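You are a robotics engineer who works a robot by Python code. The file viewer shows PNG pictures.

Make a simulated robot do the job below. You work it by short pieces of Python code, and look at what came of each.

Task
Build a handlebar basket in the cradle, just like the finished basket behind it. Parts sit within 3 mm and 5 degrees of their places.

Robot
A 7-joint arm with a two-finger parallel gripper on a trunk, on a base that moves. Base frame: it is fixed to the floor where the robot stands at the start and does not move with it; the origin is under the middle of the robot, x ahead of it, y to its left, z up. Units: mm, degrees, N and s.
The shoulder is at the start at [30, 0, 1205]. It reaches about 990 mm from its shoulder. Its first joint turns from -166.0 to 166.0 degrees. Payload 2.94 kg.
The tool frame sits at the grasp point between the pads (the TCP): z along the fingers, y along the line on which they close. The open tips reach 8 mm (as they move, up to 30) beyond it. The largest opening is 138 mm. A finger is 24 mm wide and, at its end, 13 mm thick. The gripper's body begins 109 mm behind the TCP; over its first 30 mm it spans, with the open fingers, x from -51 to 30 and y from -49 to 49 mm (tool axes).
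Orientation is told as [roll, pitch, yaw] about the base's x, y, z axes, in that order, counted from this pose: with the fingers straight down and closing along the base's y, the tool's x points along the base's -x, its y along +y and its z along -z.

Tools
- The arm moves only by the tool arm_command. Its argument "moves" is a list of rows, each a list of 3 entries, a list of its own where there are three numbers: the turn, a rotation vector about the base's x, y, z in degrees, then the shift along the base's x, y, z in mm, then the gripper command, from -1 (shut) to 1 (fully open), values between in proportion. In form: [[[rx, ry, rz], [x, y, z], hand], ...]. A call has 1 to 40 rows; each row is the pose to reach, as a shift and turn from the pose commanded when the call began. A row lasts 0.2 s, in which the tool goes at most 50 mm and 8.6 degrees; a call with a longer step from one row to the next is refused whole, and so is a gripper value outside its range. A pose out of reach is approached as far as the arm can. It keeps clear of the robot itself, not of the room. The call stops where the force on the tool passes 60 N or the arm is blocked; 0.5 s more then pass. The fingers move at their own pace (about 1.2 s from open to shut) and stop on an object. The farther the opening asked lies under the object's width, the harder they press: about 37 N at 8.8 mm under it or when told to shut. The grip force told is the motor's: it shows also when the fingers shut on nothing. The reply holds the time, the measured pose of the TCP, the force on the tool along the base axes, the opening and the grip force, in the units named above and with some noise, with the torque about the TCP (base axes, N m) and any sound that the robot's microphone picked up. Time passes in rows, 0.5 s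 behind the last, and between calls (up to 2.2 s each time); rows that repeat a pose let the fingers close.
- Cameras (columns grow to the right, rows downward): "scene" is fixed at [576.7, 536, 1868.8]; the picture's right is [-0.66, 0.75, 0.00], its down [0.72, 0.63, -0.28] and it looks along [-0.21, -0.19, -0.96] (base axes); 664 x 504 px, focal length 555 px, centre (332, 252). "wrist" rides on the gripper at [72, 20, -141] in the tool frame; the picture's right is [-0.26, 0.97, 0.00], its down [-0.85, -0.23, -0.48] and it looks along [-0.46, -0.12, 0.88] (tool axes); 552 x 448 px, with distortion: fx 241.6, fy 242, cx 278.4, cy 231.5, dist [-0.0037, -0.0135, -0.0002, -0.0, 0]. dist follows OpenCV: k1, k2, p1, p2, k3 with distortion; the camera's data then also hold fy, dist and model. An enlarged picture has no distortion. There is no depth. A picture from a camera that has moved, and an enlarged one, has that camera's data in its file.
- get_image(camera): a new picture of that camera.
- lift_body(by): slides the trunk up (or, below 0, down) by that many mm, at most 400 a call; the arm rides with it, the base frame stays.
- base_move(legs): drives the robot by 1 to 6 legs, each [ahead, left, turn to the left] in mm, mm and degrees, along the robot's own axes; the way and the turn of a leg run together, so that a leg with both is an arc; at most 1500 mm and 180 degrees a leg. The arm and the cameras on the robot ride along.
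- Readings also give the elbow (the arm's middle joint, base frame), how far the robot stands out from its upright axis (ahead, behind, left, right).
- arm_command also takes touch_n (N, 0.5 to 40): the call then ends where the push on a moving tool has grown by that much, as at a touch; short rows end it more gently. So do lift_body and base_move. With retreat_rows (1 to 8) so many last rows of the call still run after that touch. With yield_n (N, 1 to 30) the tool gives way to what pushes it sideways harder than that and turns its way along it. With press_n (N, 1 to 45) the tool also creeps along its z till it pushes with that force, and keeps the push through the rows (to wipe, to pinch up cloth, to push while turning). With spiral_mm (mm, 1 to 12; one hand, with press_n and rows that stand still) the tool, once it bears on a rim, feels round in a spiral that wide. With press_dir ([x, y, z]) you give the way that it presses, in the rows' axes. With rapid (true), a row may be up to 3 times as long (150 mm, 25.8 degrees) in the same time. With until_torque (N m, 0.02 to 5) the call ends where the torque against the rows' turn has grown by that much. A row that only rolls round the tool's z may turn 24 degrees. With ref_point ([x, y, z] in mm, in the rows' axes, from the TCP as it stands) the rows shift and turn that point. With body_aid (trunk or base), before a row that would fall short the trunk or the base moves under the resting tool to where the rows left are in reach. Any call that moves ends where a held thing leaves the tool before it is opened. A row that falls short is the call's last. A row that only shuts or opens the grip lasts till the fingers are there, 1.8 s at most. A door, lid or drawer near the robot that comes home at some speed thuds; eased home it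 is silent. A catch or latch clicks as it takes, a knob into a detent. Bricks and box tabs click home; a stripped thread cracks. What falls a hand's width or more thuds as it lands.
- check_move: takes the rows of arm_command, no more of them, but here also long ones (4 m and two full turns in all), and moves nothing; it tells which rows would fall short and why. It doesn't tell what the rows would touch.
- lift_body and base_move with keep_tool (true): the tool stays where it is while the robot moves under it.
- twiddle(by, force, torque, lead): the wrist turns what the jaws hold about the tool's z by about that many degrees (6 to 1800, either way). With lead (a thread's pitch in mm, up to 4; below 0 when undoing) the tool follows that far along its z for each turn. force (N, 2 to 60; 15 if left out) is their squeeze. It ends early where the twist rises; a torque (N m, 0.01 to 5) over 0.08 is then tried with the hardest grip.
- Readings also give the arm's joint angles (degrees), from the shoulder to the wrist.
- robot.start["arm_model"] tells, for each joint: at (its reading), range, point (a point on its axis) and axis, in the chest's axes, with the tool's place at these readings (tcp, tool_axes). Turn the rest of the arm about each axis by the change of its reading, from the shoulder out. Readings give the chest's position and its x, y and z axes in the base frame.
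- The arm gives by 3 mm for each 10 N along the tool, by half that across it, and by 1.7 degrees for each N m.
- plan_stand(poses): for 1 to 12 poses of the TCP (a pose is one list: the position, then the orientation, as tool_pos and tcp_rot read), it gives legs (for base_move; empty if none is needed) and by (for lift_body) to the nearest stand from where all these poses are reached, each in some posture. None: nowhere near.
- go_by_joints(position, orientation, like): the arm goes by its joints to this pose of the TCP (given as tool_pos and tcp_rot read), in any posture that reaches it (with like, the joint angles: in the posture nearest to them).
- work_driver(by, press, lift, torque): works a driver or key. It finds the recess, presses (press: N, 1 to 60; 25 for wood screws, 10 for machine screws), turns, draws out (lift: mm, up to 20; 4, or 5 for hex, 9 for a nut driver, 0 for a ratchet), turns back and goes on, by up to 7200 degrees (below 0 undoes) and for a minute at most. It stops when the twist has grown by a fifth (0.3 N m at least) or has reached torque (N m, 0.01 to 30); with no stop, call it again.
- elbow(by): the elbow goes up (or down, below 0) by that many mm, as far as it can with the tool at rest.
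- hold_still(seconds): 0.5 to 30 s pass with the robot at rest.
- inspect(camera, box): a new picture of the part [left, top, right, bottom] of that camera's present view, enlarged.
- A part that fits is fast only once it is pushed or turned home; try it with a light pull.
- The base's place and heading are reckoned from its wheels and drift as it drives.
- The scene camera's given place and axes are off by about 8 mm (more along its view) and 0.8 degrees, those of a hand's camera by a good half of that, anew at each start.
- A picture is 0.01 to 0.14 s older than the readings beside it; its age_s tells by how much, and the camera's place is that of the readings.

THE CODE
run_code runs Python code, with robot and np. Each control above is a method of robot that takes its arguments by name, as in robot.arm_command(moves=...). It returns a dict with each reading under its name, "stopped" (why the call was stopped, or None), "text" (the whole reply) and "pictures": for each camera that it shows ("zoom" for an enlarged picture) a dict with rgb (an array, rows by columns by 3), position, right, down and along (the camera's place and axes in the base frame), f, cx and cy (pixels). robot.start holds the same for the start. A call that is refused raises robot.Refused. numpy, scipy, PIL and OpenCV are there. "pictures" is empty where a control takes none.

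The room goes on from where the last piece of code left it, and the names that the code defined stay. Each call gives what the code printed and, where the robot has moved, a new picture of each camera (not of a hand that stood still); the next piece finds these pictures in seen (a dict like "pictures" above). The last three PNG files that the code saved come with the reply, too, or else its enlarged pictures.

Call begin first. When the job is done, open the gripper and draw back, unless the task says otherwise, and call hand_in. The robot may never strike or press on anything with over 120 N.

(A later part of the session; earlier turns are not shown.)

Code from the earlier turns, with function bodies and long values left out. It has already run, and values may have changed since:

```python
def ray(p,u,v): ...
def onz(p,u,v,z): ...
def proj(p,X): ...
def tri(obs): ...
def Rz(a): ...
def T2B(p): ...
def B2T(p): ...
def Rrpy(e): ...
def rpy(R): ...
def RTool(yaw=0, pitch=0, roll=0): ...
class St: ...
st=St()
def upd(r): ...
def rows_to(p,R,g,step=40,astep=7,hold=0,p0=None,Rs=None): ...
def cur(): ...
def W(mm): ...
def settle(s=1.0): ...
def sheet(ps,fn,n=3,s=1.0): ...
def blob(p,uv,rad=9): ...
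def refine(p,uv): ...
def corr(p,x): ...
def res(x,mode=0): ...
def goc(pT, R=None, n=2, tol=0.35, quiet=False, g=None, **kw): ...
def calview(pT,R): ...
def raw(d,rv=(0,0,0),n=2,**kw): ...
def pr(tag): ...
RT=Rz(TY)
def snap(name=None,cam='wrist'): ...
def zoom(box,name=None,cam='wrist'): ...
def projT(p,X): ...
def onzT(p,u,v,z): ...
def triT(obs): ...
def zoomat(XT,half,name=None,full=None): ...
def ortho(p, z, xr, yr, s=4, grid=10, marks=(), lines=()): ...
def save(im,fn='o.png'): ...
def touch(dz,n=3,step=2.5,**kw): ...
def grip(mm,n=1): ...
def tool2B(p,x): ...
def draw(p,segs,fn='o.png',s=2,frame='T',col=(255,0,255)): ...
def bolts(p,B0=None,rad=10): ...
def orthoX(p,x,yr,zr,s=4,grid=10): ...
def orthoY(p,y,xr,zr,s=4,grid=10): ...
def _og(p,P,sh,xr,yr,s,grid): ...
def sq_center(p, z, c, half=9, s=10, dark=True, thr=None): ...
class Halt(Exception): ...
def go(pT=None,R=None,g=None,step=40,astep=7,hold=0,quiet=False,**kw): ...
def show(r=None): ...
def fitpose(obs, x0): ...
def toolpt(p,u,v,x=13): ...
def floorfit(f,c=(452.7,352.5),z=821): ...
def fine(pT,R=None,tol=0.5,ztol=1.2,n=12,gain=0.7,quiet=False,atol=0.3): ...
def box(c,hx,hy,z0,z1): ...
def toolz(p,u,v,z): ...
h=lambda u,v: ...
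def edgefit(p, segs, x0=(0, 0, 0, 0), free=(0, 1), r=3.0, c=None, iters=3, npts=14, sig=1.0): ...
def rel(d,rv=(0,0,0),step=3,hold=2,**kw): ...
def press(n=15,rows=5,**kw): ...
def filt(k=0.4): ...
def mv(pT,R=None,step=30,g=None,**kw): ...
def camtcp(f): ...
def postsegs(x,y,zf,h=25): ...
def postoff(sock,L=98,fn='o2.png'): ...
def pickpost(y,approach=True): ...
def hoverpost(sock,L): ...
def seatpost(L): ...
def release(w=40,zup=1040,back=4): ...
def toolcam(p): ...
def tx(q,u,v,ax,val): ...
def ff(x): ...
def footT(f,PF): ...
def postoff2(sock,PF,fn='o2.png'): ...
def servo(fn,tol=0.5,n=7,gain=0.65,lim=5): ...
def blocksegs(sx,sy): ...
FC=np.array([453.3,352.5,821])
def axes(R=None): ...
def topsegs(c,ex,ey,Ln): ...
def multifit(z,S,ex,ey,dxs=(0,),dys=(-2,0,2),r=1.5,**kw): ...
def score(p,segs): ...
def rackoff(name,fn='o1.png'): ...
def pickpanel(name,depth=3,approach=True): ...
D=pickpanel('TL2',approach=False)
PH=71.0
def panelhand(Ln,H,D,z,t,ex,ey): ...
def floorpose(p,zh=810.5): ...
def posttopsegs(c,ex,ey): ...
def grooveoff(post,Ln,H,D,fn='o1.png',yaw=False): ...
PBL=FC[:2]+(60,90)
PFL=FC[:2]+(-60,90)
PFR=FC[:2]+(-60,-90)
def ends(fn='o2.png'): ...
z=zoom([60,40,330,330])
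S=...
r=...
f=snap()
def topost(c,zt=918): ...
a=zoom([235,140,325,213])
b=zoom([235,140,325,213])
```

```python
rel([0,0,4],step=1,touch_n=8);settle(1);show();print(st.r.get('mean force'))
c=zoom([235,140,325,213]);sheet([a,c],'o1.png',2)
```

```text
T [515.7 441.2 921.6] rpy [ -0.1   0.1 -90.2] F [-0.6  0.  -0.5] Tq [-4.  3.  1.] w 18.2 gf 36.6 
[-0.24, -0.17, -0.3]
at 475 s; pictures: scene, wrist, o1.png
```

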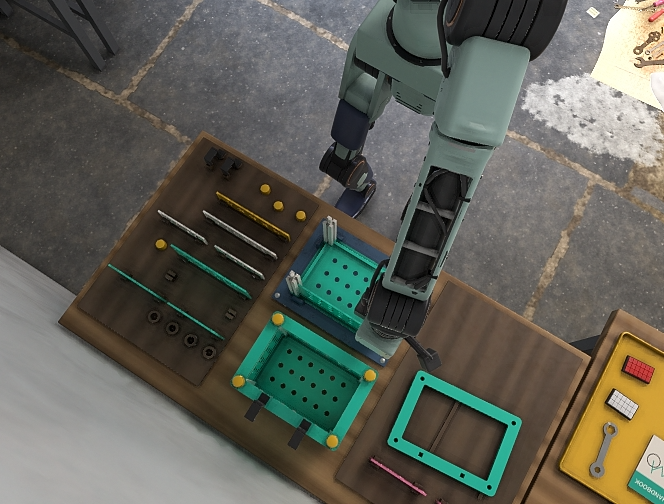

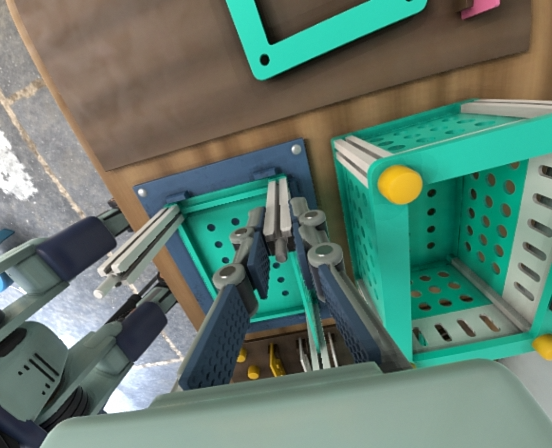

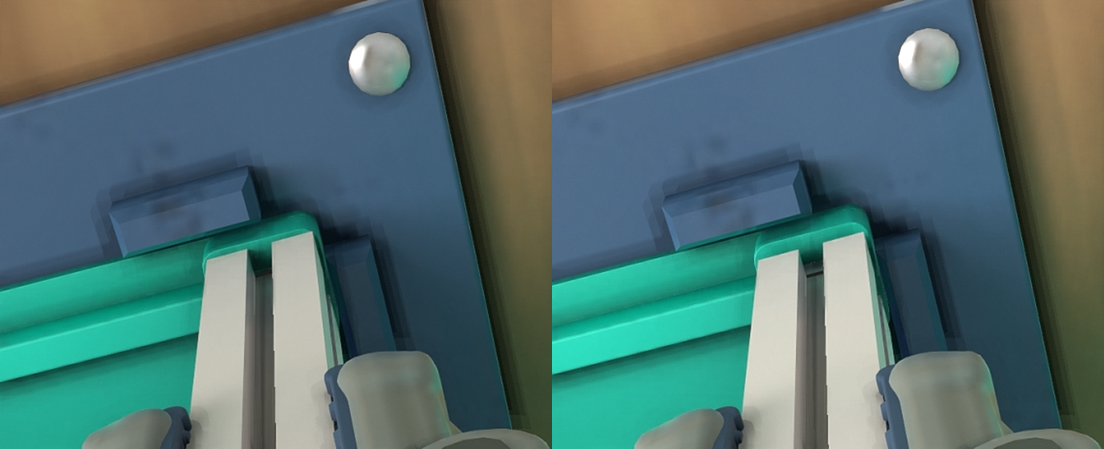

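```python
r=rel([0,0,-9],step=1.2,hold=0,touch_n=5);show()
press(15)
```

```text
T [514.9 441.7 917. ] rpy [ -0.1   0.1 -90.2] F [-0.5 -0.1  0. ] Tq [ 2. -0. -1.] w 18.2 gf 36.4 STOP stopped in row 7: the force on the tool changed by as much as was asked; the commanded pose now lies on the row's line, as far along as the tool got
T [515.1 441.6 917.8] rpy [ -0.2   0.1 -90.1] F [-3.9 -0.8 15.2] Tq [-2. 25.  1.] w 18.2 gf 36.9
at 478 s; pictures: scene, wrist
```

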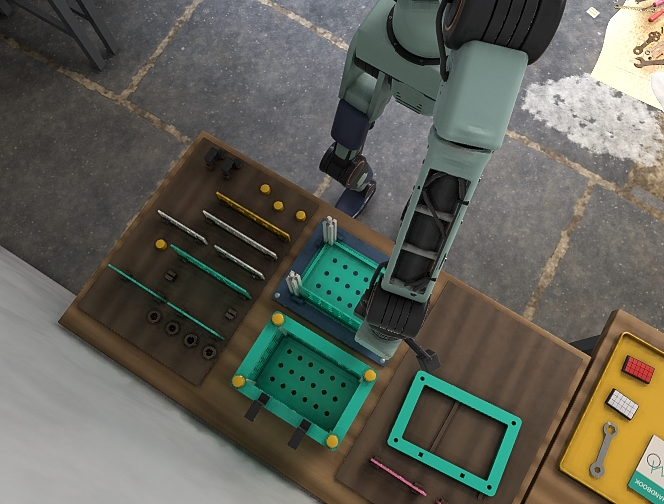

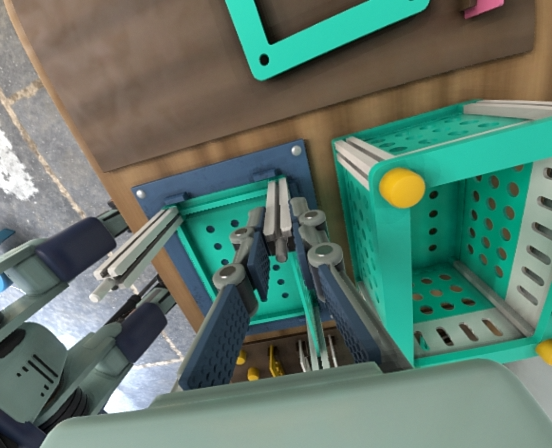

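```python
def upd(r):
    st.r=r; st.p=np.array(r['tool_pos'],float); st.R=Rrpy(r['tcp_rot'])
    for l in r['text'].split('\n'):
        if l.startswith('heard'): print('  ## t=%s'%r['t'],l); SND.append((r['t'],l))
    return r
SND=[]
press(28,rows=8)
rel([0,0,9]);settle(.5);show()
rel([0,0,4],step=1,touch_n=8);settle(1);show();print(st.r.get('mean force'))
c=zoom([235,140,325,213]);sheet([a,c],'o1.png',2)
```

```text
T [515.2 441.5 917.6] rpy [  0.2   0.2 -90.2] F [-4.4 -0.9 27.9] Tq [-2. 31. -1.] w 18.2 gf 37.0 
T [515.2 441.7 917.8] rpy [  0.2   0.1 -90.3] F [-1.8 -0.3  6.6] Tq [-3.  8.  0.] w 18.2 gf 36.7 
T [515.6 442.1 918. ] rpy [ -0.1  -0.1 -90.2] F [-2.2 -1.  -1. ] Tq [-8. 20.  0.] w 18.2 gf 36.7 
[-1.64, -0.53, 0.11]
at 484 s; pictures: scene, wrist, o1.png
```

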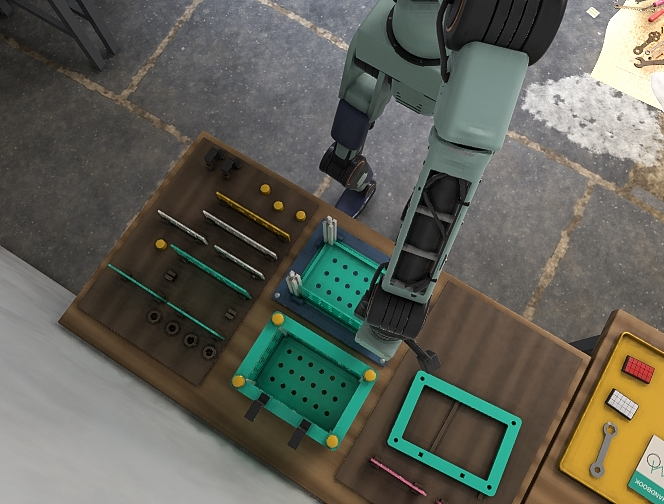

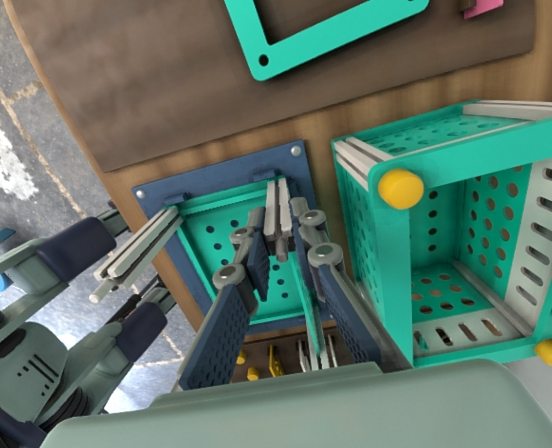

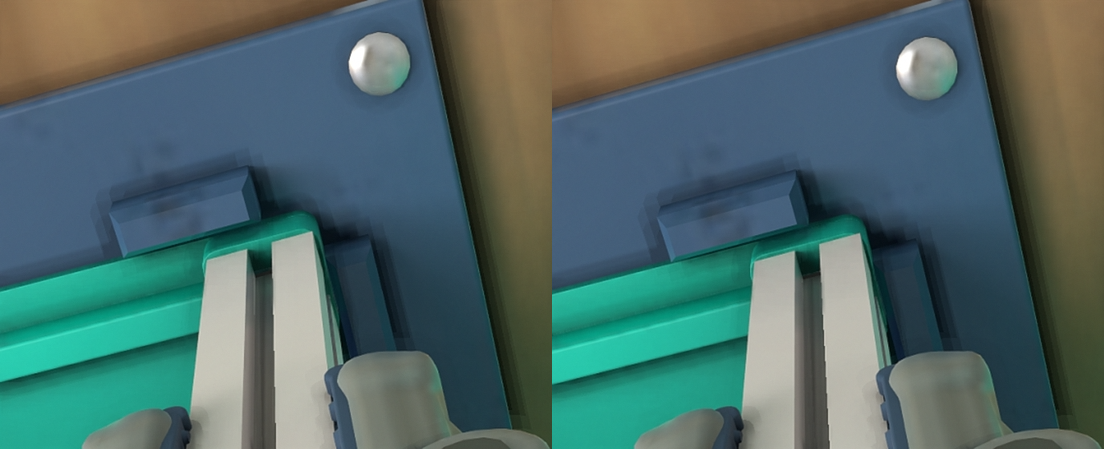

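```python
rel([-0.4,0,4],step=1,touch_n=8);settle(.6);show();print(st.r.get('mean force'))
c=zoom([235,140,325,213])
rel([0,0,4],step=1,touch_n=8);settle(.6);show();print(st.r.get('mean force'))
c2=zoom([235,140,325,213]);sheet([c,c2],'o1.png',2)
r=rel([0,0,-13],step=1.5,hold=0,touch_n=6);show()
```

```text
T [515.4 441.7 919.9] rpy [  0.    0.  -90.2] F [-0.5  0.4 -1.3] Tq [-2.  0.  5.] w 18.2 gf 37.0 
[-0.3, -0.33, -0.25]
T [516.  442.1 925.5] rpy [  0.1   0.1 -90.3] F [ 0.   0.7 -0.5] Tq [-1.  4.  0.] w 18.2 gf 37.0 
[-0.16, -0.23, -0.39]
  ## t=490.7 heard: snap
T [515.9 441.5 917.1] rpy [  0.1   0.  -90.3] F [-1.5 -1.1  0. ] Tq [-1.  5.  1.] w 18.2 gf 36.9 STOP stopped in row 8: the force on the tool changed by as much as was asked; the commanded pose now lies on the row's line, as far along as the tool got
    ['heard: snap']
at 491 s; pictures: scene, wrist, o1.png
```

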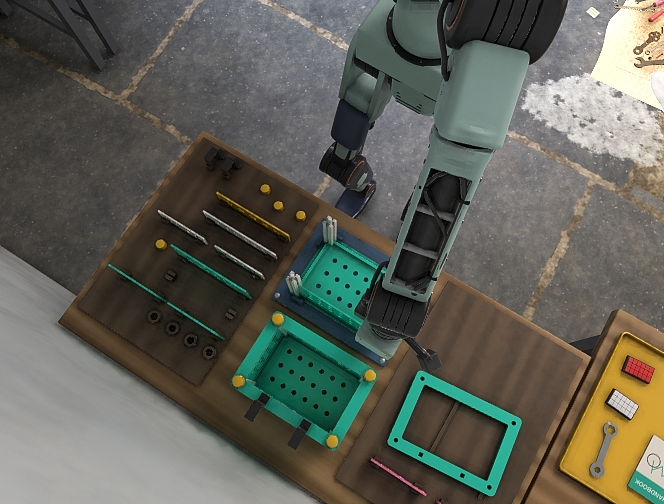

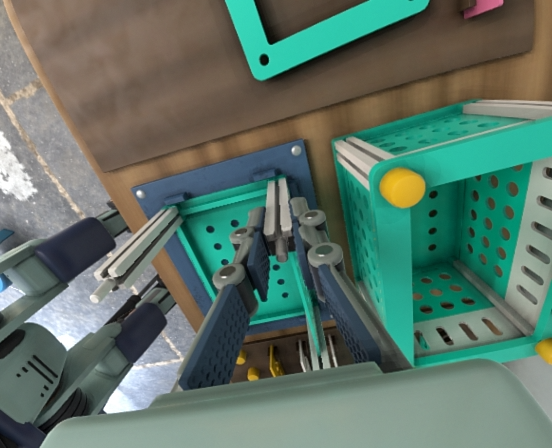

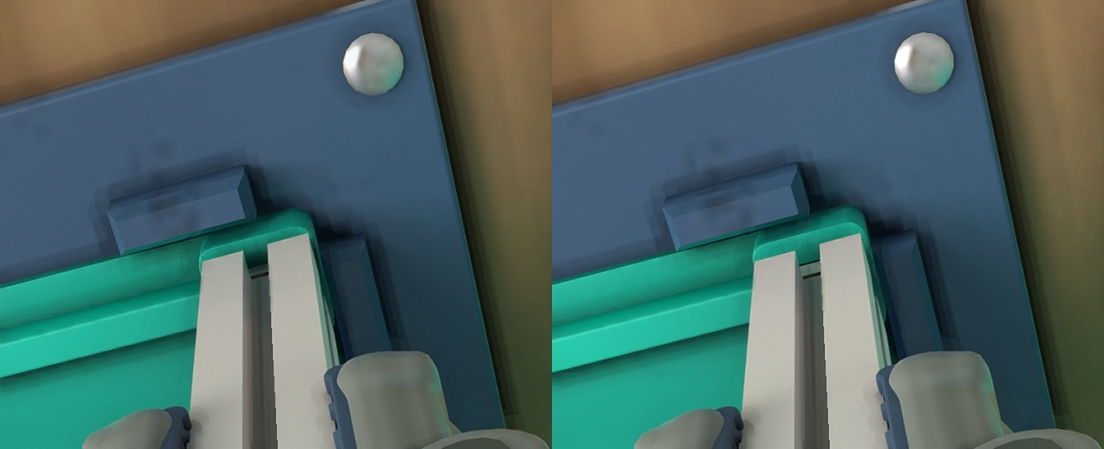

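```python
a=zoom([235,140,325,213])
for i in range(2):
    rel([0,0,2.5],step=1,touch_n=8);settle(1);show();print(st.r.get('mean force'))
c=zoom([235,140,325,213]);sheet([a,c],'o1.png',2)
```

```text
T [515.1 442.6 917.8] rpy [  0.2   0.1 -90. ] F [-1.6 -0.7 -2.6] Tq [ 5. -6. 12.] w 18.2 gf 37.0 
[-0.89, -1.12, -2.78]
T [515.7 442.4 920.4] rpy [  0.2   0.3 -90. ] F [-0.1 -1.4 -3.5] Tq [13. -4. 10.] w 18.2 gf 36.9 
[-0.82, -1.49, -2.91]
at 495 s; pictures: scene, wrist, o1.png
```

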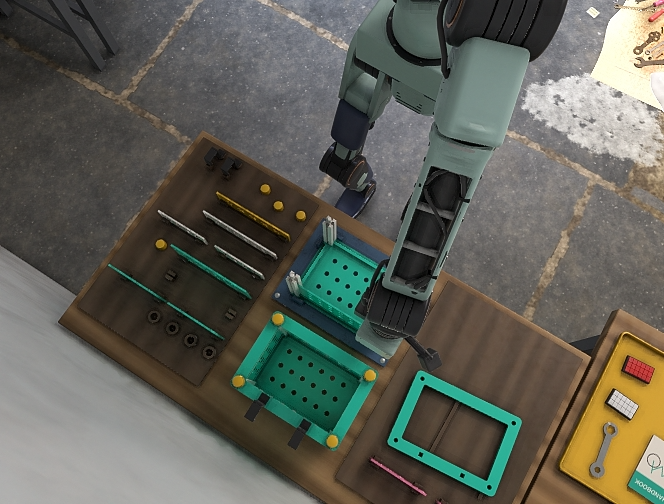

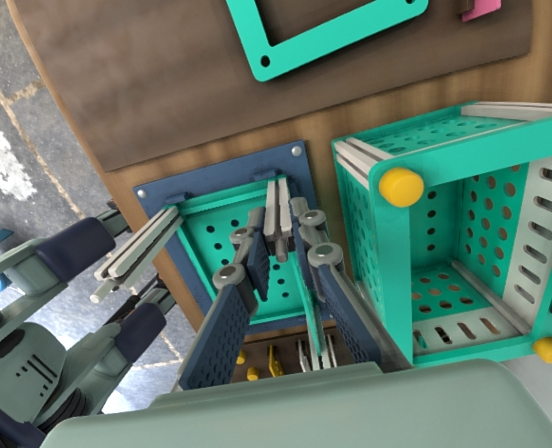

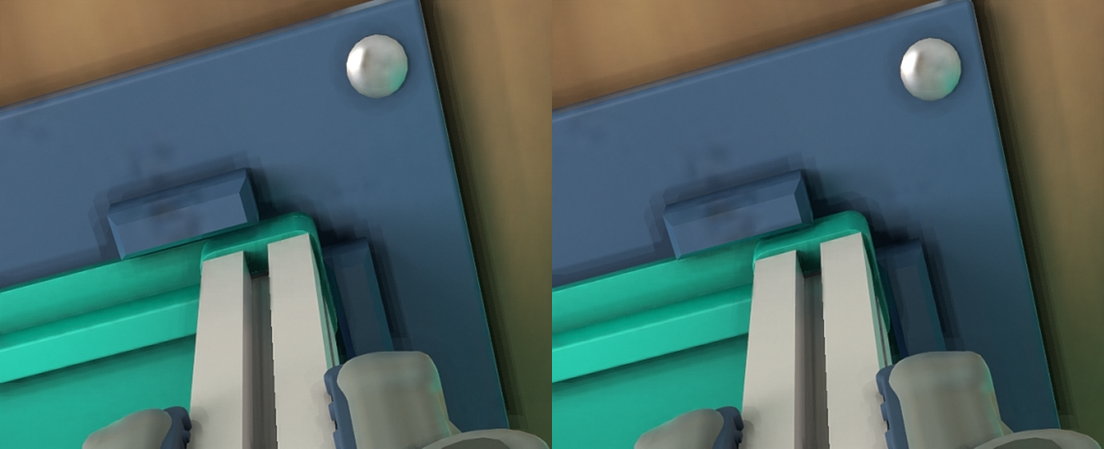

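```python
r=rel([0,0,-9],step=1.0,hold=0,touch_n=7);show()
release(w=38,zup=1000,back=0.1)
PBR=FC[:2]+(60,-90)
def resnap(c):
    topost(c)
    grip(0,1);show();z0=B2T(st.p)[2]
    rel([0,0,4.5],step=1,touch_n=8);settle(1);show();mf=st.r.get('mean force');print(mf)
    if mf[2]<-1.5:
        print('FAST');r=rel([0,0,-9],step=1.0,hold=0,touch_n=7);show()
    else:
        print('LOOSE');rel([0,0,3.7],step=1,touch_n=8);show()
        r=rel([0,0,-13],step=1.5,hold=0,touch_n=6);show()
    return r
r=resnap(PBR+[.5,.3])
```

```text
T [515.6 441.1 918. ] rpy [  0.2   0.2 -90.1] F [-1.9  1.4  0.3] Tq [ 3. -6.  2.] w 18.2 gf 36.7 STOP stopped in row 8: the force on the tool changed by as much as was asked; the commanded pose now lies on the row's line, as far along as the tool got
T [515.9 440.8 999.5] rpy [  0.1   0.2 -90.1] F [ 0.9 -0.1 -0.4] Tq [-1. -2. -4.] w 38.2 gf 0.0 
post off [-0.11 -2.48] (0.26, 0.75)
post off [-0.71 -1.18] (0.16, 0.75)
post off [-0.39  0.18] (0.36, 0.79)
  ## t=508.5 heard: snap
T [514.5 263.3 918.3] rpy [  0.3   0.2 -90.1] F [-1.3  2.3  0.1] Tq [ 2. -7.  0.] w 18.1 gf 37.0 
    ['heard: snap']
T [514.1 263.2 922. ] rpy [  0.3   0.3 -90. ] F [-0.2  2.9 -3.5] Tq [ 6. -7. 11.] w 18.1 gf 37.0 
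[-1.23, 2.53, -3.2]
FAST
T [513.8 262.7 917.6] rpy [  0.2   0.3 -90. ] F [-1.5  2.2  0.5] Tq [ 6. -5. 10.] w 18.1 gf 37.0 STOP stopped in row 9: the force on the tool changed by as much as was asked; the commanded pose now lies on the row's line, as far along as the tool got
at 513 s; pictures: scene, wrist, 748_zoom.png, 751_zoom.png, 754_zoom.png
```

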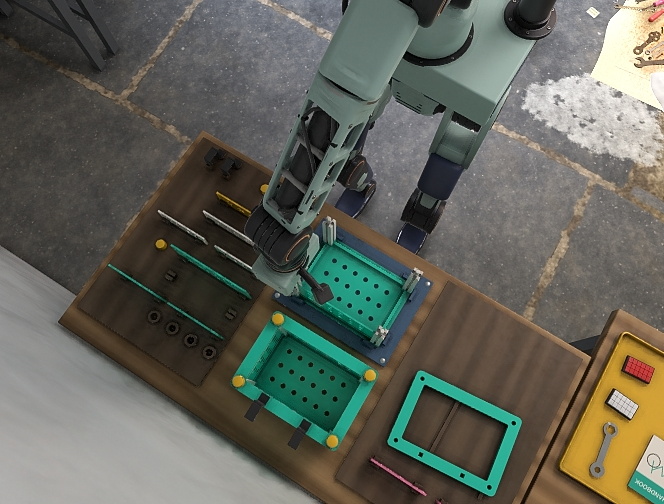

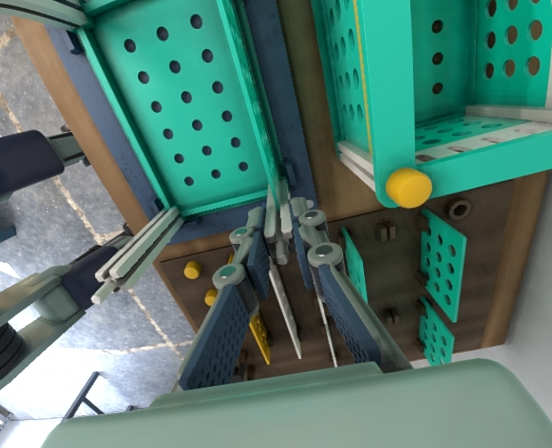

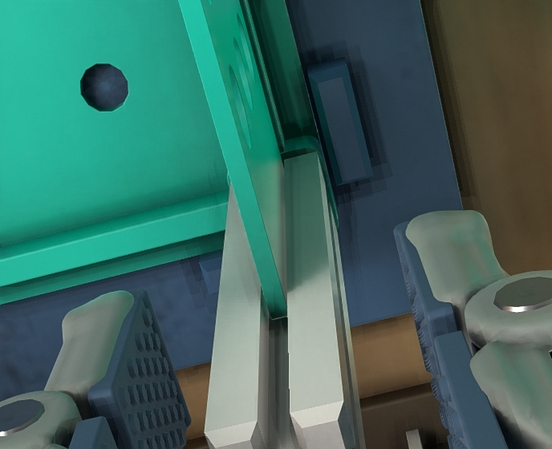

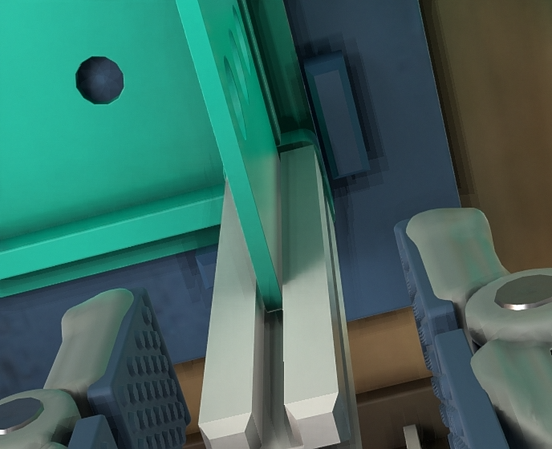

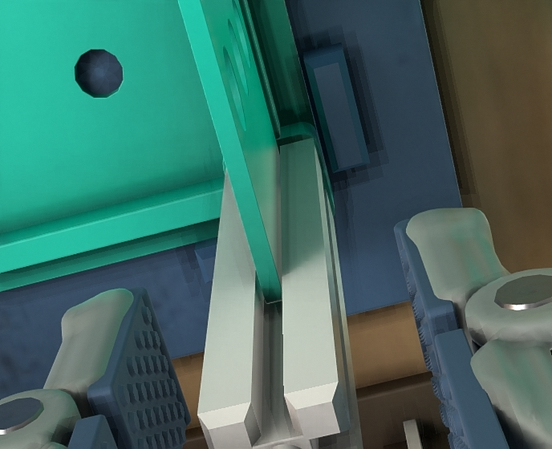

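```python
release(w=38,zup=1010,back=0.1)
def hoverpanel(c,post,Ln,H,D,R):
    x0,y0=cur()[:2]
    zt=max(975+H+D,1020)
    mv([x0,y0,zt],step=20);mv([(x0+c[0])/2,(y0+c[1])/2,zt],R,step=25);mv([c[0],c[1],zt],R,step=25);mv([c[0],c[1],954+H+D],step=10)
    d=grooveoff(post,Ln,H,D,yaw=True)
    assert np.linalg.norm(d)<5
    rel([d[0]*.8,d[1]*.8,0])
    servo(lambda:grooveoff(post,Ln,H,D),tol=0.9,n=5,gain=.5)
    r=rel([0,0,935-st.zb],step=2,hold=0,touch_n=2.5);show();assert not r['stopped']
    servo(lambda:grooveoff(post,Ln,H,D,yaw=True),tol=0.6,n=6,gain=.5)
PH=70.3
D=pickpanel('TL1');print(D)
FC=np.array([453.8,352.3,821]);PBL=FC[:2]+(60,90);PFL=FC[:2]+(-60,90);PFR=FC[:2]+(-60,-90);PBR=FC[:2]+(60,-90)
hoverpanel(FC[:2]+(-60,0),PFL,170,PH,D,RTool(-90.1))
```

```text
T [ 512.8  262.2 1009.8] rpy [  0.4   0.3 -90. ] F [0.6 0.1 0.3] Tq [-2.  1.  1.] w 38.0 gf 0.1 
panel off [ 0.6  -3.68] yaw 0.03 (0.02, 1.0) z 919.3
panel off [-0.31  3.87] yaw 0.20 (0.02, 1.0) z 878.7
panel off [-0.38 -0.35] yaw 0.15 (0.06, 1.0) z 877.6
T [572.2 111.6 878.5] rpy [  0.3   0.2 -90. ] F [-1.3  0.7 -0.3] Tq [-3.  7. -6.] w 2.5 gf 34.2 
T [575.2 110.8 897. ] rpy [  0.5   0.1 -90. ] F [ 0.2 -0.1 -0.5] Tq [-0.  3.  1.] w 2.5 gf 34.3 
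2.523535826193097
zb 953.3 bot [ 0.19 -0.97] (0.38, 1.0) top [ 0.04 -0.38] post [-0.21  1.89] (0.05, 0.94) offset [0.83 2.3 ]
floor [453.08 353.99  -0.15   1.    18.     0.11] tool yaw 0.05
zb 952.8 bot [ 0.29 -0.73] (0.32, 1.0) top [ 0.13 -0.42] post [-0.12 -0.33] (0.36, 0.96) offset [0.52 0.34]
  ## t=536.9 heard: pop
T [ 394.7  351.7 1008.3] rpy [  0.    0.2 -89.9] F [-0.2 -0.3 -0.5] Tq [-2.  1.  2.] w 2.5 gf 33.6 
    ['heard: pop']
zb 935.6 bot [ 0.03 -0.79] (0.28, 1.0) top [-0.01 -0.3 ] post [-0.52  1.62] (0.24, 0.97) offset [0.66 1.68]
floor [452.64 353.6   -0.19   1.    18.     0.18] tool yaw 0.15
zb 935.3 bot [ 0.12 -1.03] (0.24, 1.0) top [ 0.06 -0.44] post [ 1.19 -0.06] (0.35, 0.96) offset [0.23 0.09]
floor [454.41 351.96  -0.15   1.    18.     0.19] tool yaw 0.15
at 538 s; pictures: scene, wrist, o1.png
```

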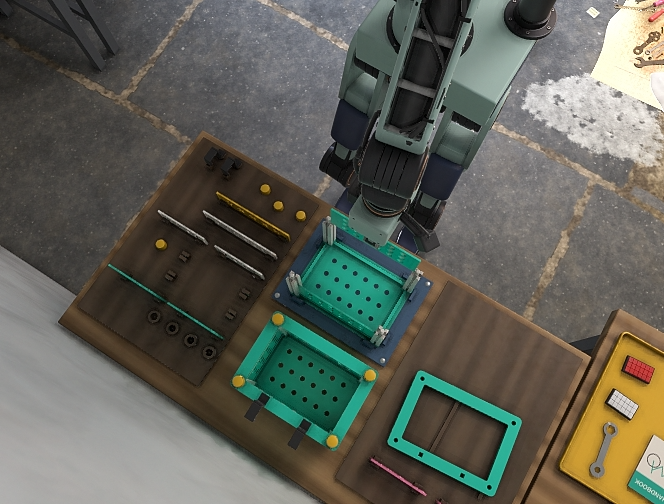

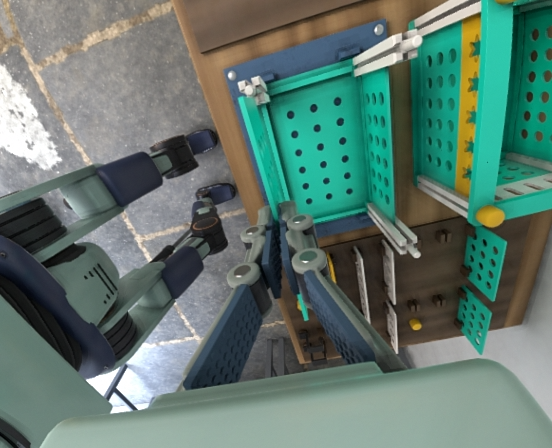

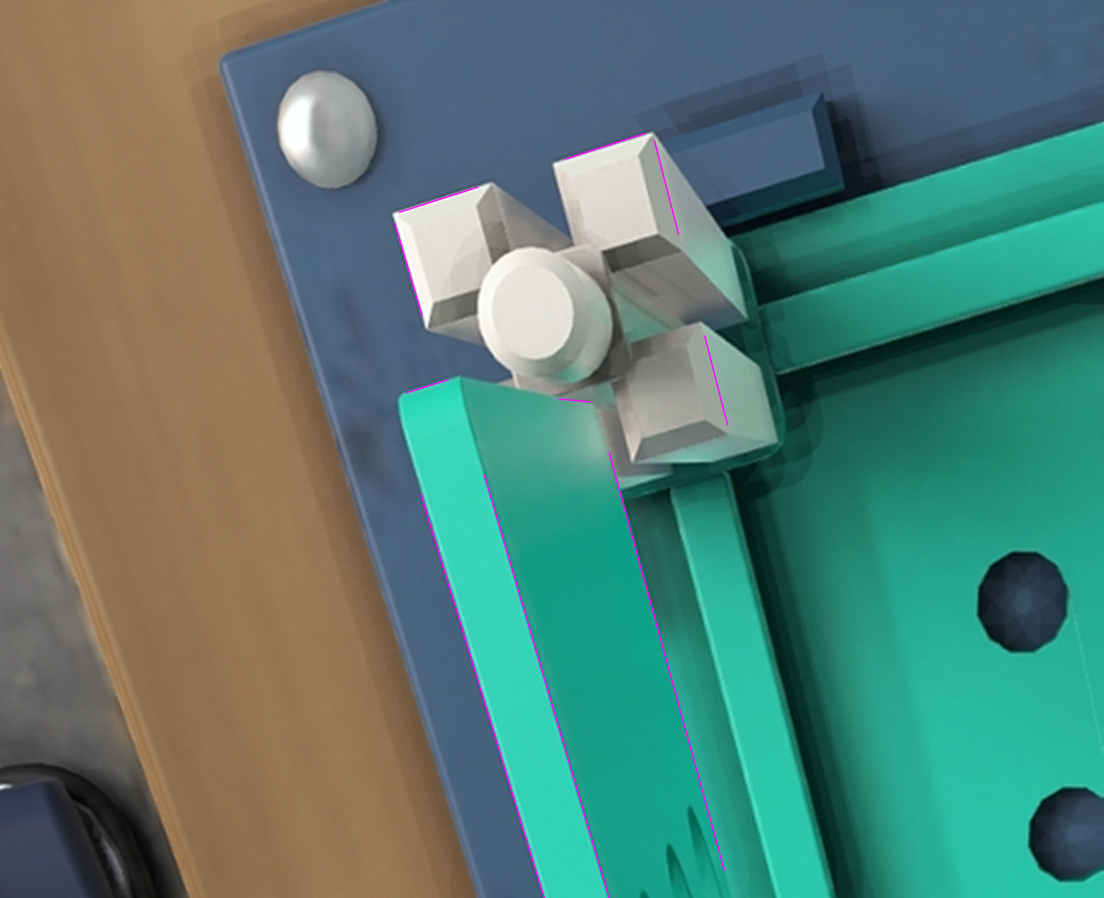

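```python
a=zoom([300,195,370,260],cam='scene');b=zoom([385,240,445,300],cam='scene')
sheet([a,b],'o1.png',2)
f=snap('pop2');z=zoom([200,10,470,300]);S=[]
for c in (PBL,PFL,PBR): c=c+[1,0];S+=box(c,9,9,821,928)+[[(c[0],c[1],947)]]
draw(z,S,'o2.png')
```

```text
at 538 s; pictures: o1.png, o2.png
```

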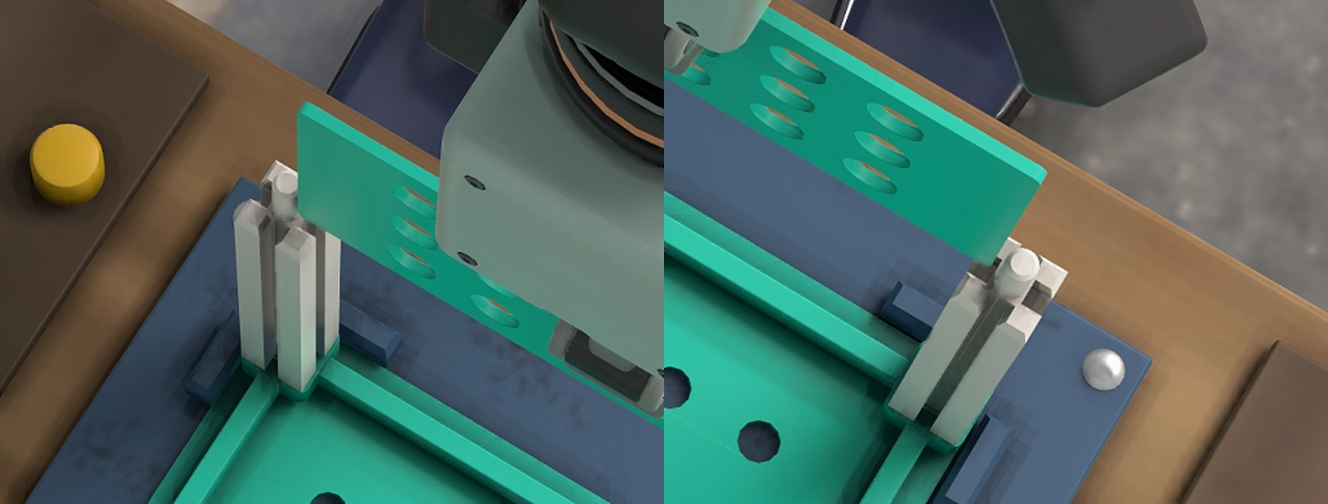

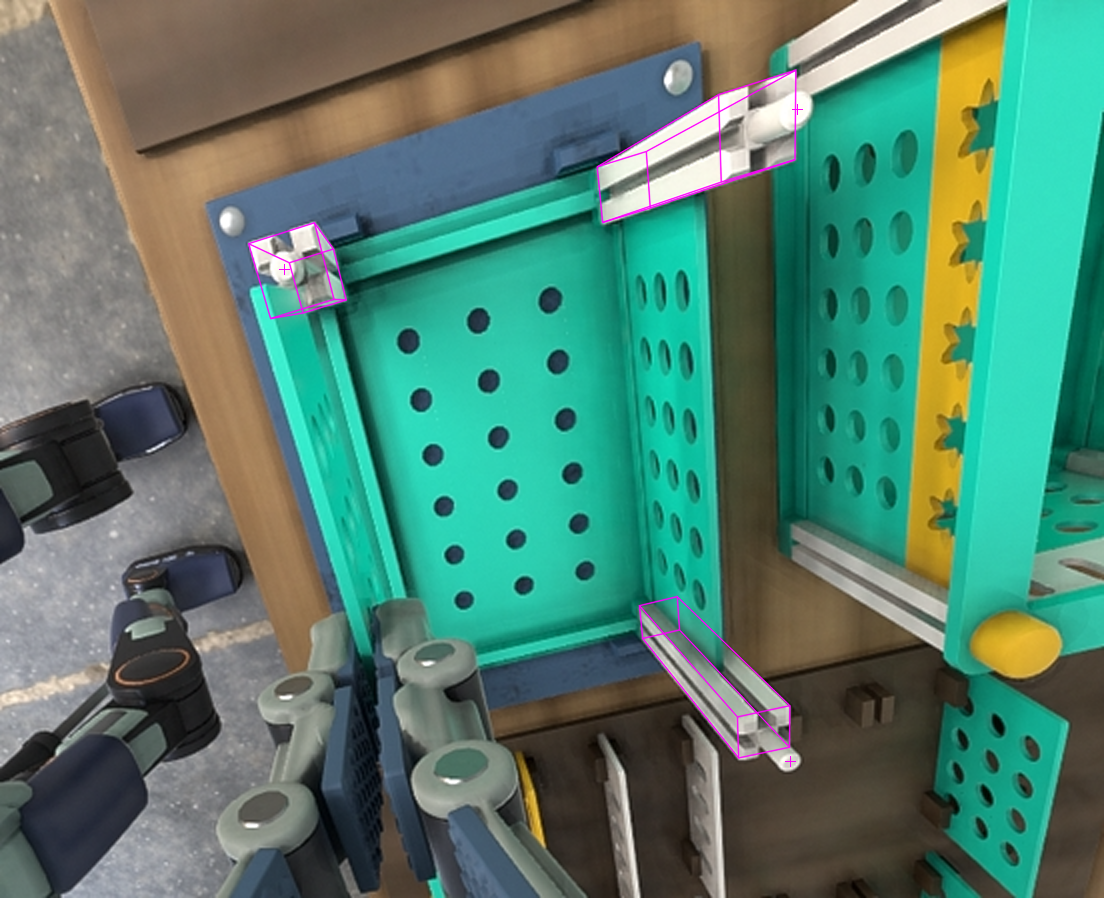

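```python
def creep(n,dz=1.5,lim=2.5):
    for i in range(n):
        r=rel([0,0,-dz],step=0.75,hold=3,touch_n=lim)
        mf=r.get('mean force');print(round(B2T(st.p)[2],1),'F',B2T(mf if mf is not None else r['ft_force']),'Tq',np.round(B2T(r['wrist_torque'])*100),'yaw',round(rpy(RT.T@st.R)[2],1),'STOP' if r['stopped'] else '')
        if r['stopped']: return False
    return True
rel([0,0,0],rv=[0,0,-0.25]);d=grooveoff(PFL,170,PH,D,yaw=True)
ok=creep(9)
d=grooveoff(PFL,170,PH,D,yaw=True)
a=zoom([300,195,370,260],cam='scene');save(a['rgb'],'o2.png')
```

```text
zb 935.4 bot [ 0.08 -0.78] (0.25, 0.93) top [ 0.03 -0.85] post [-1.07  0.72] (0.36, 0.99) offset [-0.69 -0.66]
floor [452.13 352.51  -0.17   1.    18.     0.13] tool yaw -0.55
1006.9 F [-0.48 -0.06 -0.56] Tq [ 2. -1.  3.] yaw -90.5 
1007.2 F [ 0.09 -0.07 -0.05] Tq [ 0.  0. -2.] yaw -90.5 
1003.9 F [ 0.25  0.21 -0.28] Tq [-0. -2.  0.] yaw -90.5 
1003.7 F [ 0.12 -0.24 -0.42] Tq [-1.  2.  1.] yaw -90.5 
1000.6 F [-0.24 -0.13 -0.39] Tq [-1.  3.  4.] yaw -90.5 
999.9 F [ 0.29 -0.13 -0.64] Tq [ 1. -2.  5.] yaw -90.5 
998.1 F [-0.07 -0.03 -0.4 ] Tq [ 1. -2.  0.] yaw -90.5 
995.9 F [ 0.11  0.24 -0.5 ] Tq [-2.  1.  0.] yaw -90.5 
995.0 F [-0.07  0.17 -0.43] Tq [-1. -2.  0.] yaw -90.5 
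zb 922.7 bot [ 0.22 -1.1 ] (0.27, 0.93) top [ 0.14 -0.55] post [-0.13  2.29] (0.31, 0.97) offset [-0.49 -0.55]
floor [453.14 354.36  -0.16   1.    18.     0.18] tool yaw -0.45
at 549 s; pictures: scene, wrist, o1.png, o2.png
```

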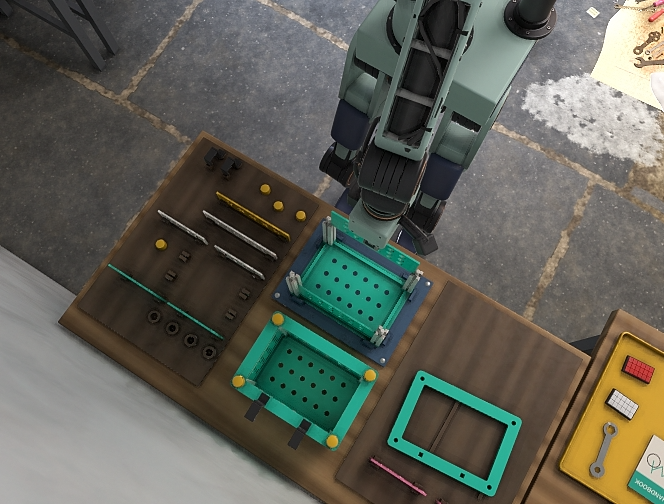

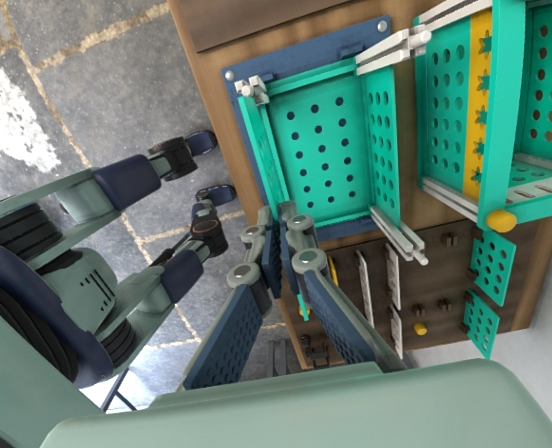

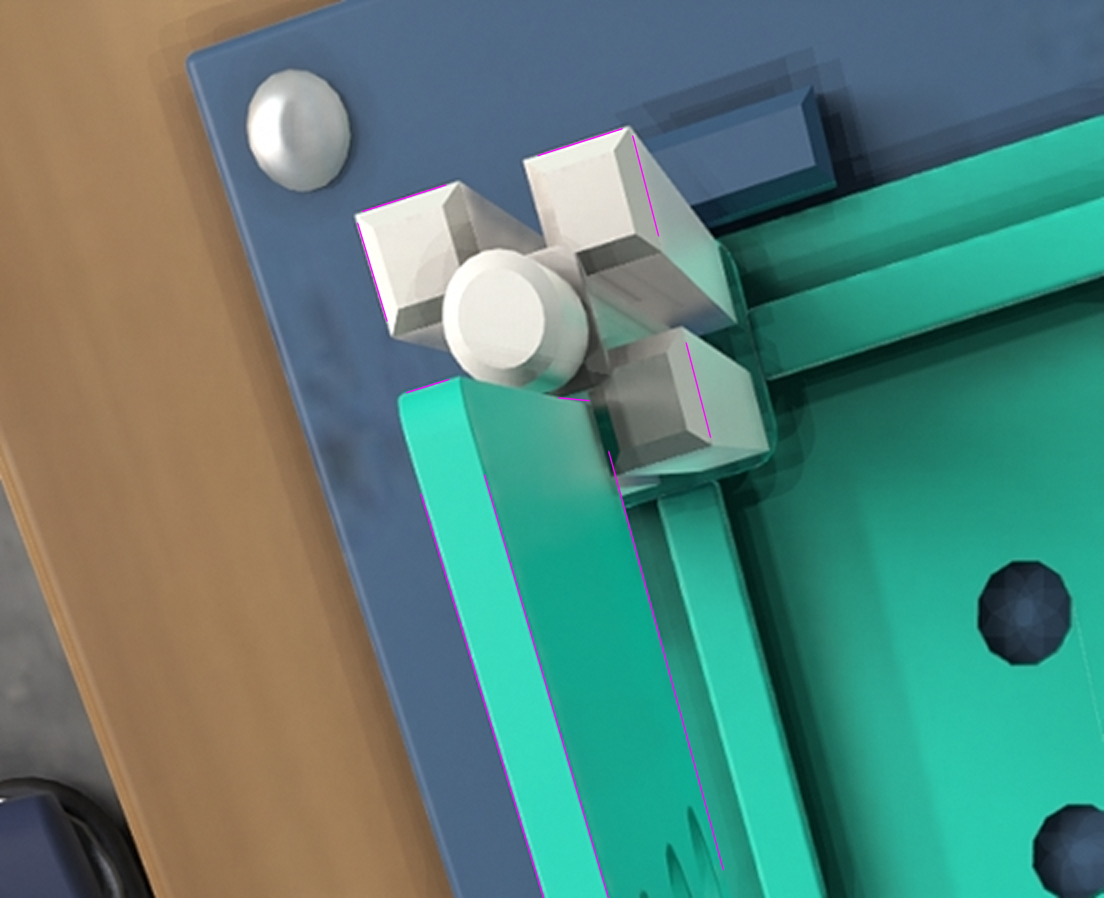

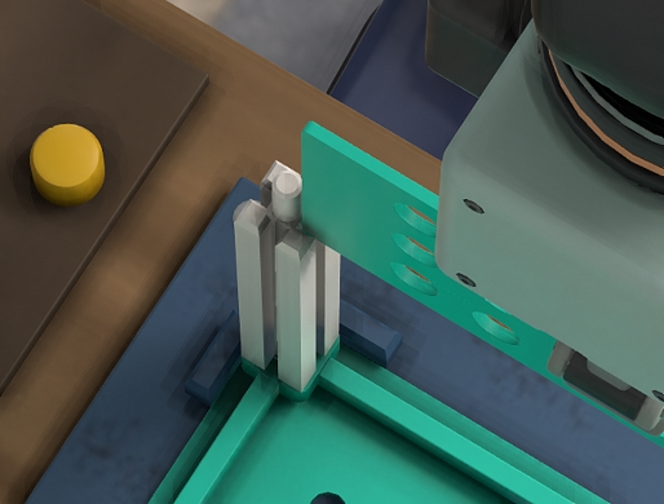

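```python
def slide(total,seg=16,lim=4):
    done=0
    while done<total:
        dz=min(seg,total-done)
        r=rel([0,0,-dz],step=2,hold=3,touch_n=lim);done+=dz
        mf=r.get('mean force');F=B2T(mf if mf is not None else r['ft_force'])
        print(round(B2T(st.p)[2],1),'F',F,'Tq',np.round(B2T(r['wrist_torque'])*100),'STOP' if r['stopped'] else '')
        if r['stopped']: return True
        if np.linalg.norm(F[:2])>0.9: rel([np.clip(F[0]*.3,-.6,.6),np.clip(F[1]*.3,-.6,.6),0])
    return False
rel([-0.3,-0.3,0])
hit=slide(st.zb-821+5)
f=snap();print('bottom',camtcp(f)[2]-D-PH,B2T(st.p)[2]-D-PH);ends()
```

```text
978.6 F [-0.17 -0.04 -0.48] Tq [-2. -3.  1.] 
  ## t=554.7 heard: pop
963.4 F [ 0.18  0.12 -0.28] Tq [ 1. -2.  0.] 
946.4 F [ 0.22 -0.25 -0.24] Tq [ 1. -0.  4.] 
931.5 F [-0.08 -0.03  0.1 ] Tq [ 0.  0. -2.] 
914.9 F [ 0.12  0.03 -0.36] Tq [-2. -2. -2.] 
898.4 F [ 0.2   0.24 -0.25] Tq [3. 0. 1.] 
  ## t=566.0 heard: snap
891.2 F [-0.97 -0.34 -0.6 ] Tq [-1.  4.  6.] STOP
bottom 819.5608544940927 818.376464173807
at 566 s; pictures: scene, wrist, o2.png
```

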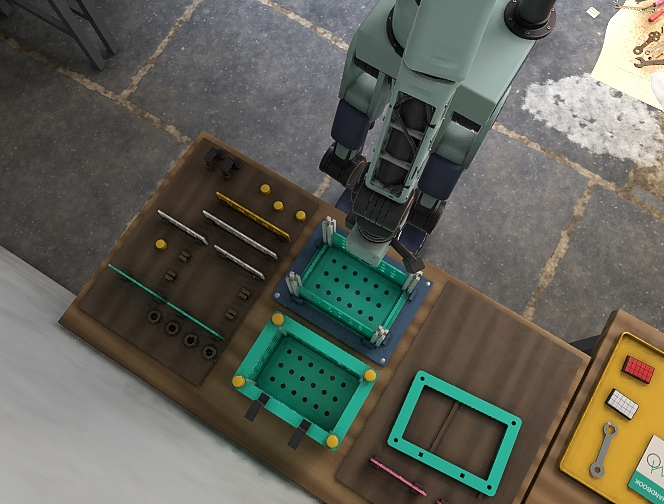

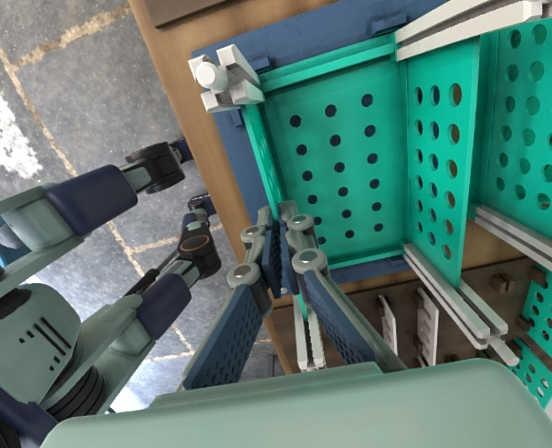

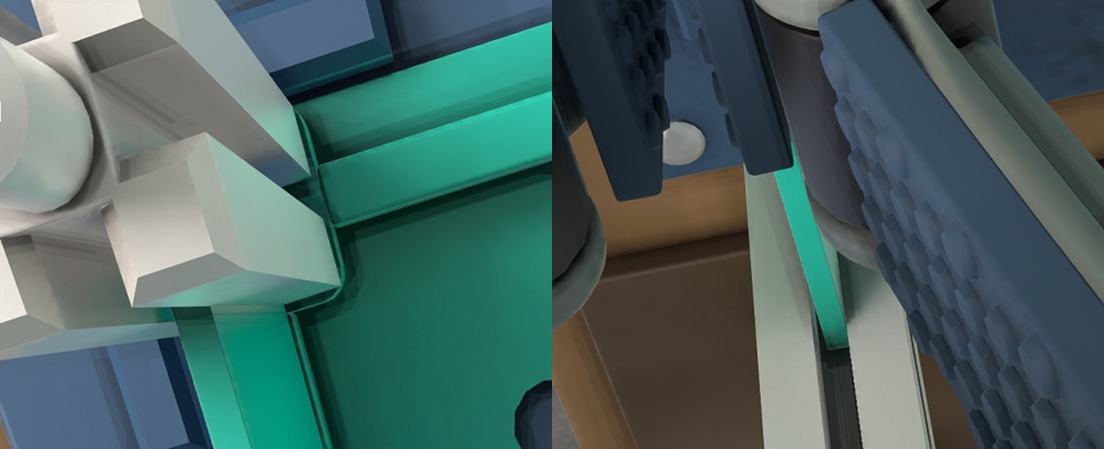

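```python
settle(1);print(st.r.get('mean force'))
rel([0,0,5],step=1,touch_n=8);settle(1);show();print(st.r.get('mean force'))
r=rel([0,0,-9],step=1.0,hold=0,touch_n=6);show()
```

```text
[-0.62, 0.27, 0.21]
T [394.3 354.1 897. ] rpy [  0.    0.3 -90.5] F [ 0.2 -0.3 -1.4] Tq [-0.  4.  1.] w 2.5 gf 33.7 
[-0.16, -0.15, -0.14]
T [394.3 354.4 890.9] rpy [  0.    0.3 -90.5] F [-0.2 -0.7 -0.3] Tq [ 3. -2.  3.] w 2.5 gf 33.6 STOP stopped in row 7: the force on the tool changed by as much as was asked; the commanded pose now lies on the row's line, as far along as the tool got
at 572 s; pictures: scene, wrist
```

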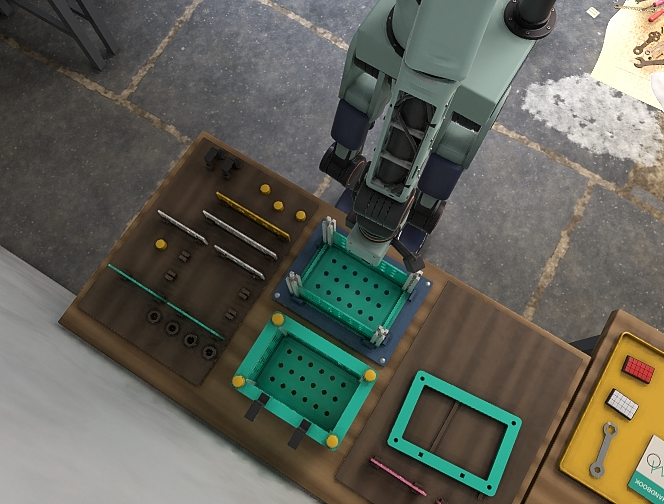

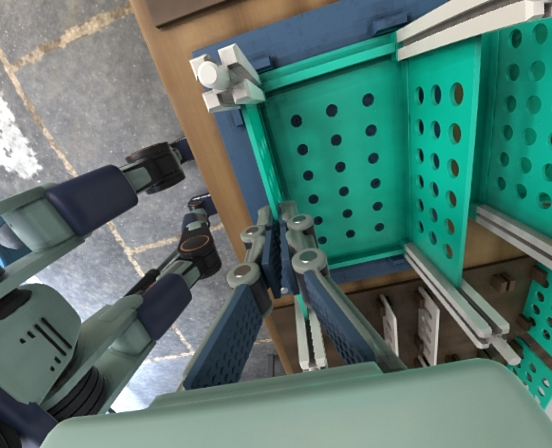

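```python
press(15)
release(w=24,zup=1010,back=5)
D=pickpanel('TS1');print(D)
hoverpanel(FC[:2]+(0,90),PFL,110,PH,D,RTool(-0.15))
```

```text
T [394.5 354.4 890.8] rpy [  0.    0.3 -90.5] F [-0.7 -0.4 14.6] Tq [-8. 10. -7.] w 2.5 gf 33.7 
T [ 394.3  353.8 1007.7] rpy [  0.1   0.3 -90.5] F [ 0.8 -0.   0.6] Tq [ 1. -2.  2.] w 23.9 gf 0.0 
panel off [ 0.75 -2.01] yaw -0.28 (0.13, 1.0) z 920.2
panel off [-0.55  0.85] yaw -0.13 (0.06, 0.98) z 878.0
T [666.1 140.3 878.3] rpy [  0.   -0.1 -89.9] F [0.2 0.3 1. ] Tq [3. 4. 0.] w 2.9 gf 34.2 
T [665.1 140.1 896.2] rpy [  0.1  -0.1 -89.8] F [-0.9 -0.6  0.2] Tq [-4.  3. -2.] w 2.9 gf 33.6 
2.6637218397092965
zb 951.7 bot [-0.94  0.4 ] (0.08, 1.0) top [-0.25  0.28] post [-2.17  1.11] (0.74, 0.89) offset [-1.63 -0.85]
floor [453.17 353.1    0.     1.    16.     0.21] tool yaw 89.75
zb 953.5 bot [-0.61 -0.15] (0.02, 1.0) top [-1.65 -0.1 ] post [-2.9   1.82] (1.13, 0.63) offset [-0.25  2.72]
zb 951.7 bot [-0.38  0.38] (0.03, 1.0) top [-1.59  0.25] post [-0.3   0.78] (0.42, 0.9) offset [ 2.47 -2.06]
zb 951.9 bot [-0.92  0.43] (0.13, 1.0) top [-0.26  0.32] post [-2.45  2.18] (0.98, 0.74) offset [-0.95  2.25]
zb 951.9 bot [-0.92  0.44] (0.05, 0.96) top [-0.26  0.32] post [-2.47  2.09] (1.01, 0.74) offset [-0.95  2.25]
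zb 951.8 bot [-0.71  0.29] (0.05, 1.0) top [-1.52  0.2 ] post [0.32 0.74] (0.41, 0.91) offset [ 2.63 -2.47]
T [ 453.7  443.6 1008. ] rpy [ 0.3  0.  -0.3] F [-0.7  0.1 -0.4] Tq [ 2. -2.  5.] w 2.9 gf 33.7 
zb 936.4 bot [-1.    0.29] (0.02, 1.0) top [-0.26  0.2 ] post [-1.78  3.08] (1.05, 0.73) offset [-1.33  2.06]
floor [454.04 351.44  -0.11   1.01  14.     0.23] tool yaw 89.75
zb 935.4 bot [-0.96  0.53] (0.14, 0.96) top [-0.22  0.35] post [-2.32  3.12] (1.45, 0.71) offset [-0.86  1.48]
floor [453.58 351.57  -0.08   1.    16.     0.14] tool yaw 89.75
zb 934.4 bot [-1.   0.4] (0.13, 1.0) top [-0.28  0.26] post [0.64 1.94] (0.61, 0.69) offset [ 3.15 -1.89]
floor [452.58 353.09  -0.26   1.    17.     0.26] tool yaw 89.75
zb 934.4 bot [-0.84  0.29] (0.18, 1.0) top [-0.14  0.2 ] post [2.15 0.09] (0.58, 0.91) offset [ 2.88 -1.91]
floor [454.13 351.98  -0.1    1.    16.     0.16] tool yaw 89.75
  ## t=604.6 heard: pop
zb 936.6 bot [-2.3   0.28] (0.23, 0.96) top [-0.1   0.18] post [-0.48  1.74] (0.7, 0.91) offset [ 0.32 -0.62]
floor [453.3  353.17  -0.13   1.01  16.     0.14] tool yaw 89.75
zb 936.6 bot [-2.58  0.24] (0.07, 1.0) top [-1.44  0.14] post [-0.43  1.78] (0.63, 0.89) offset [ 0.71 -0.76]
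floor [453.25 353.28  -0.09   1.01  16.     0.22] tool yaw 89.75
at 606 s; pictures: scene, wrist, o1.png
```

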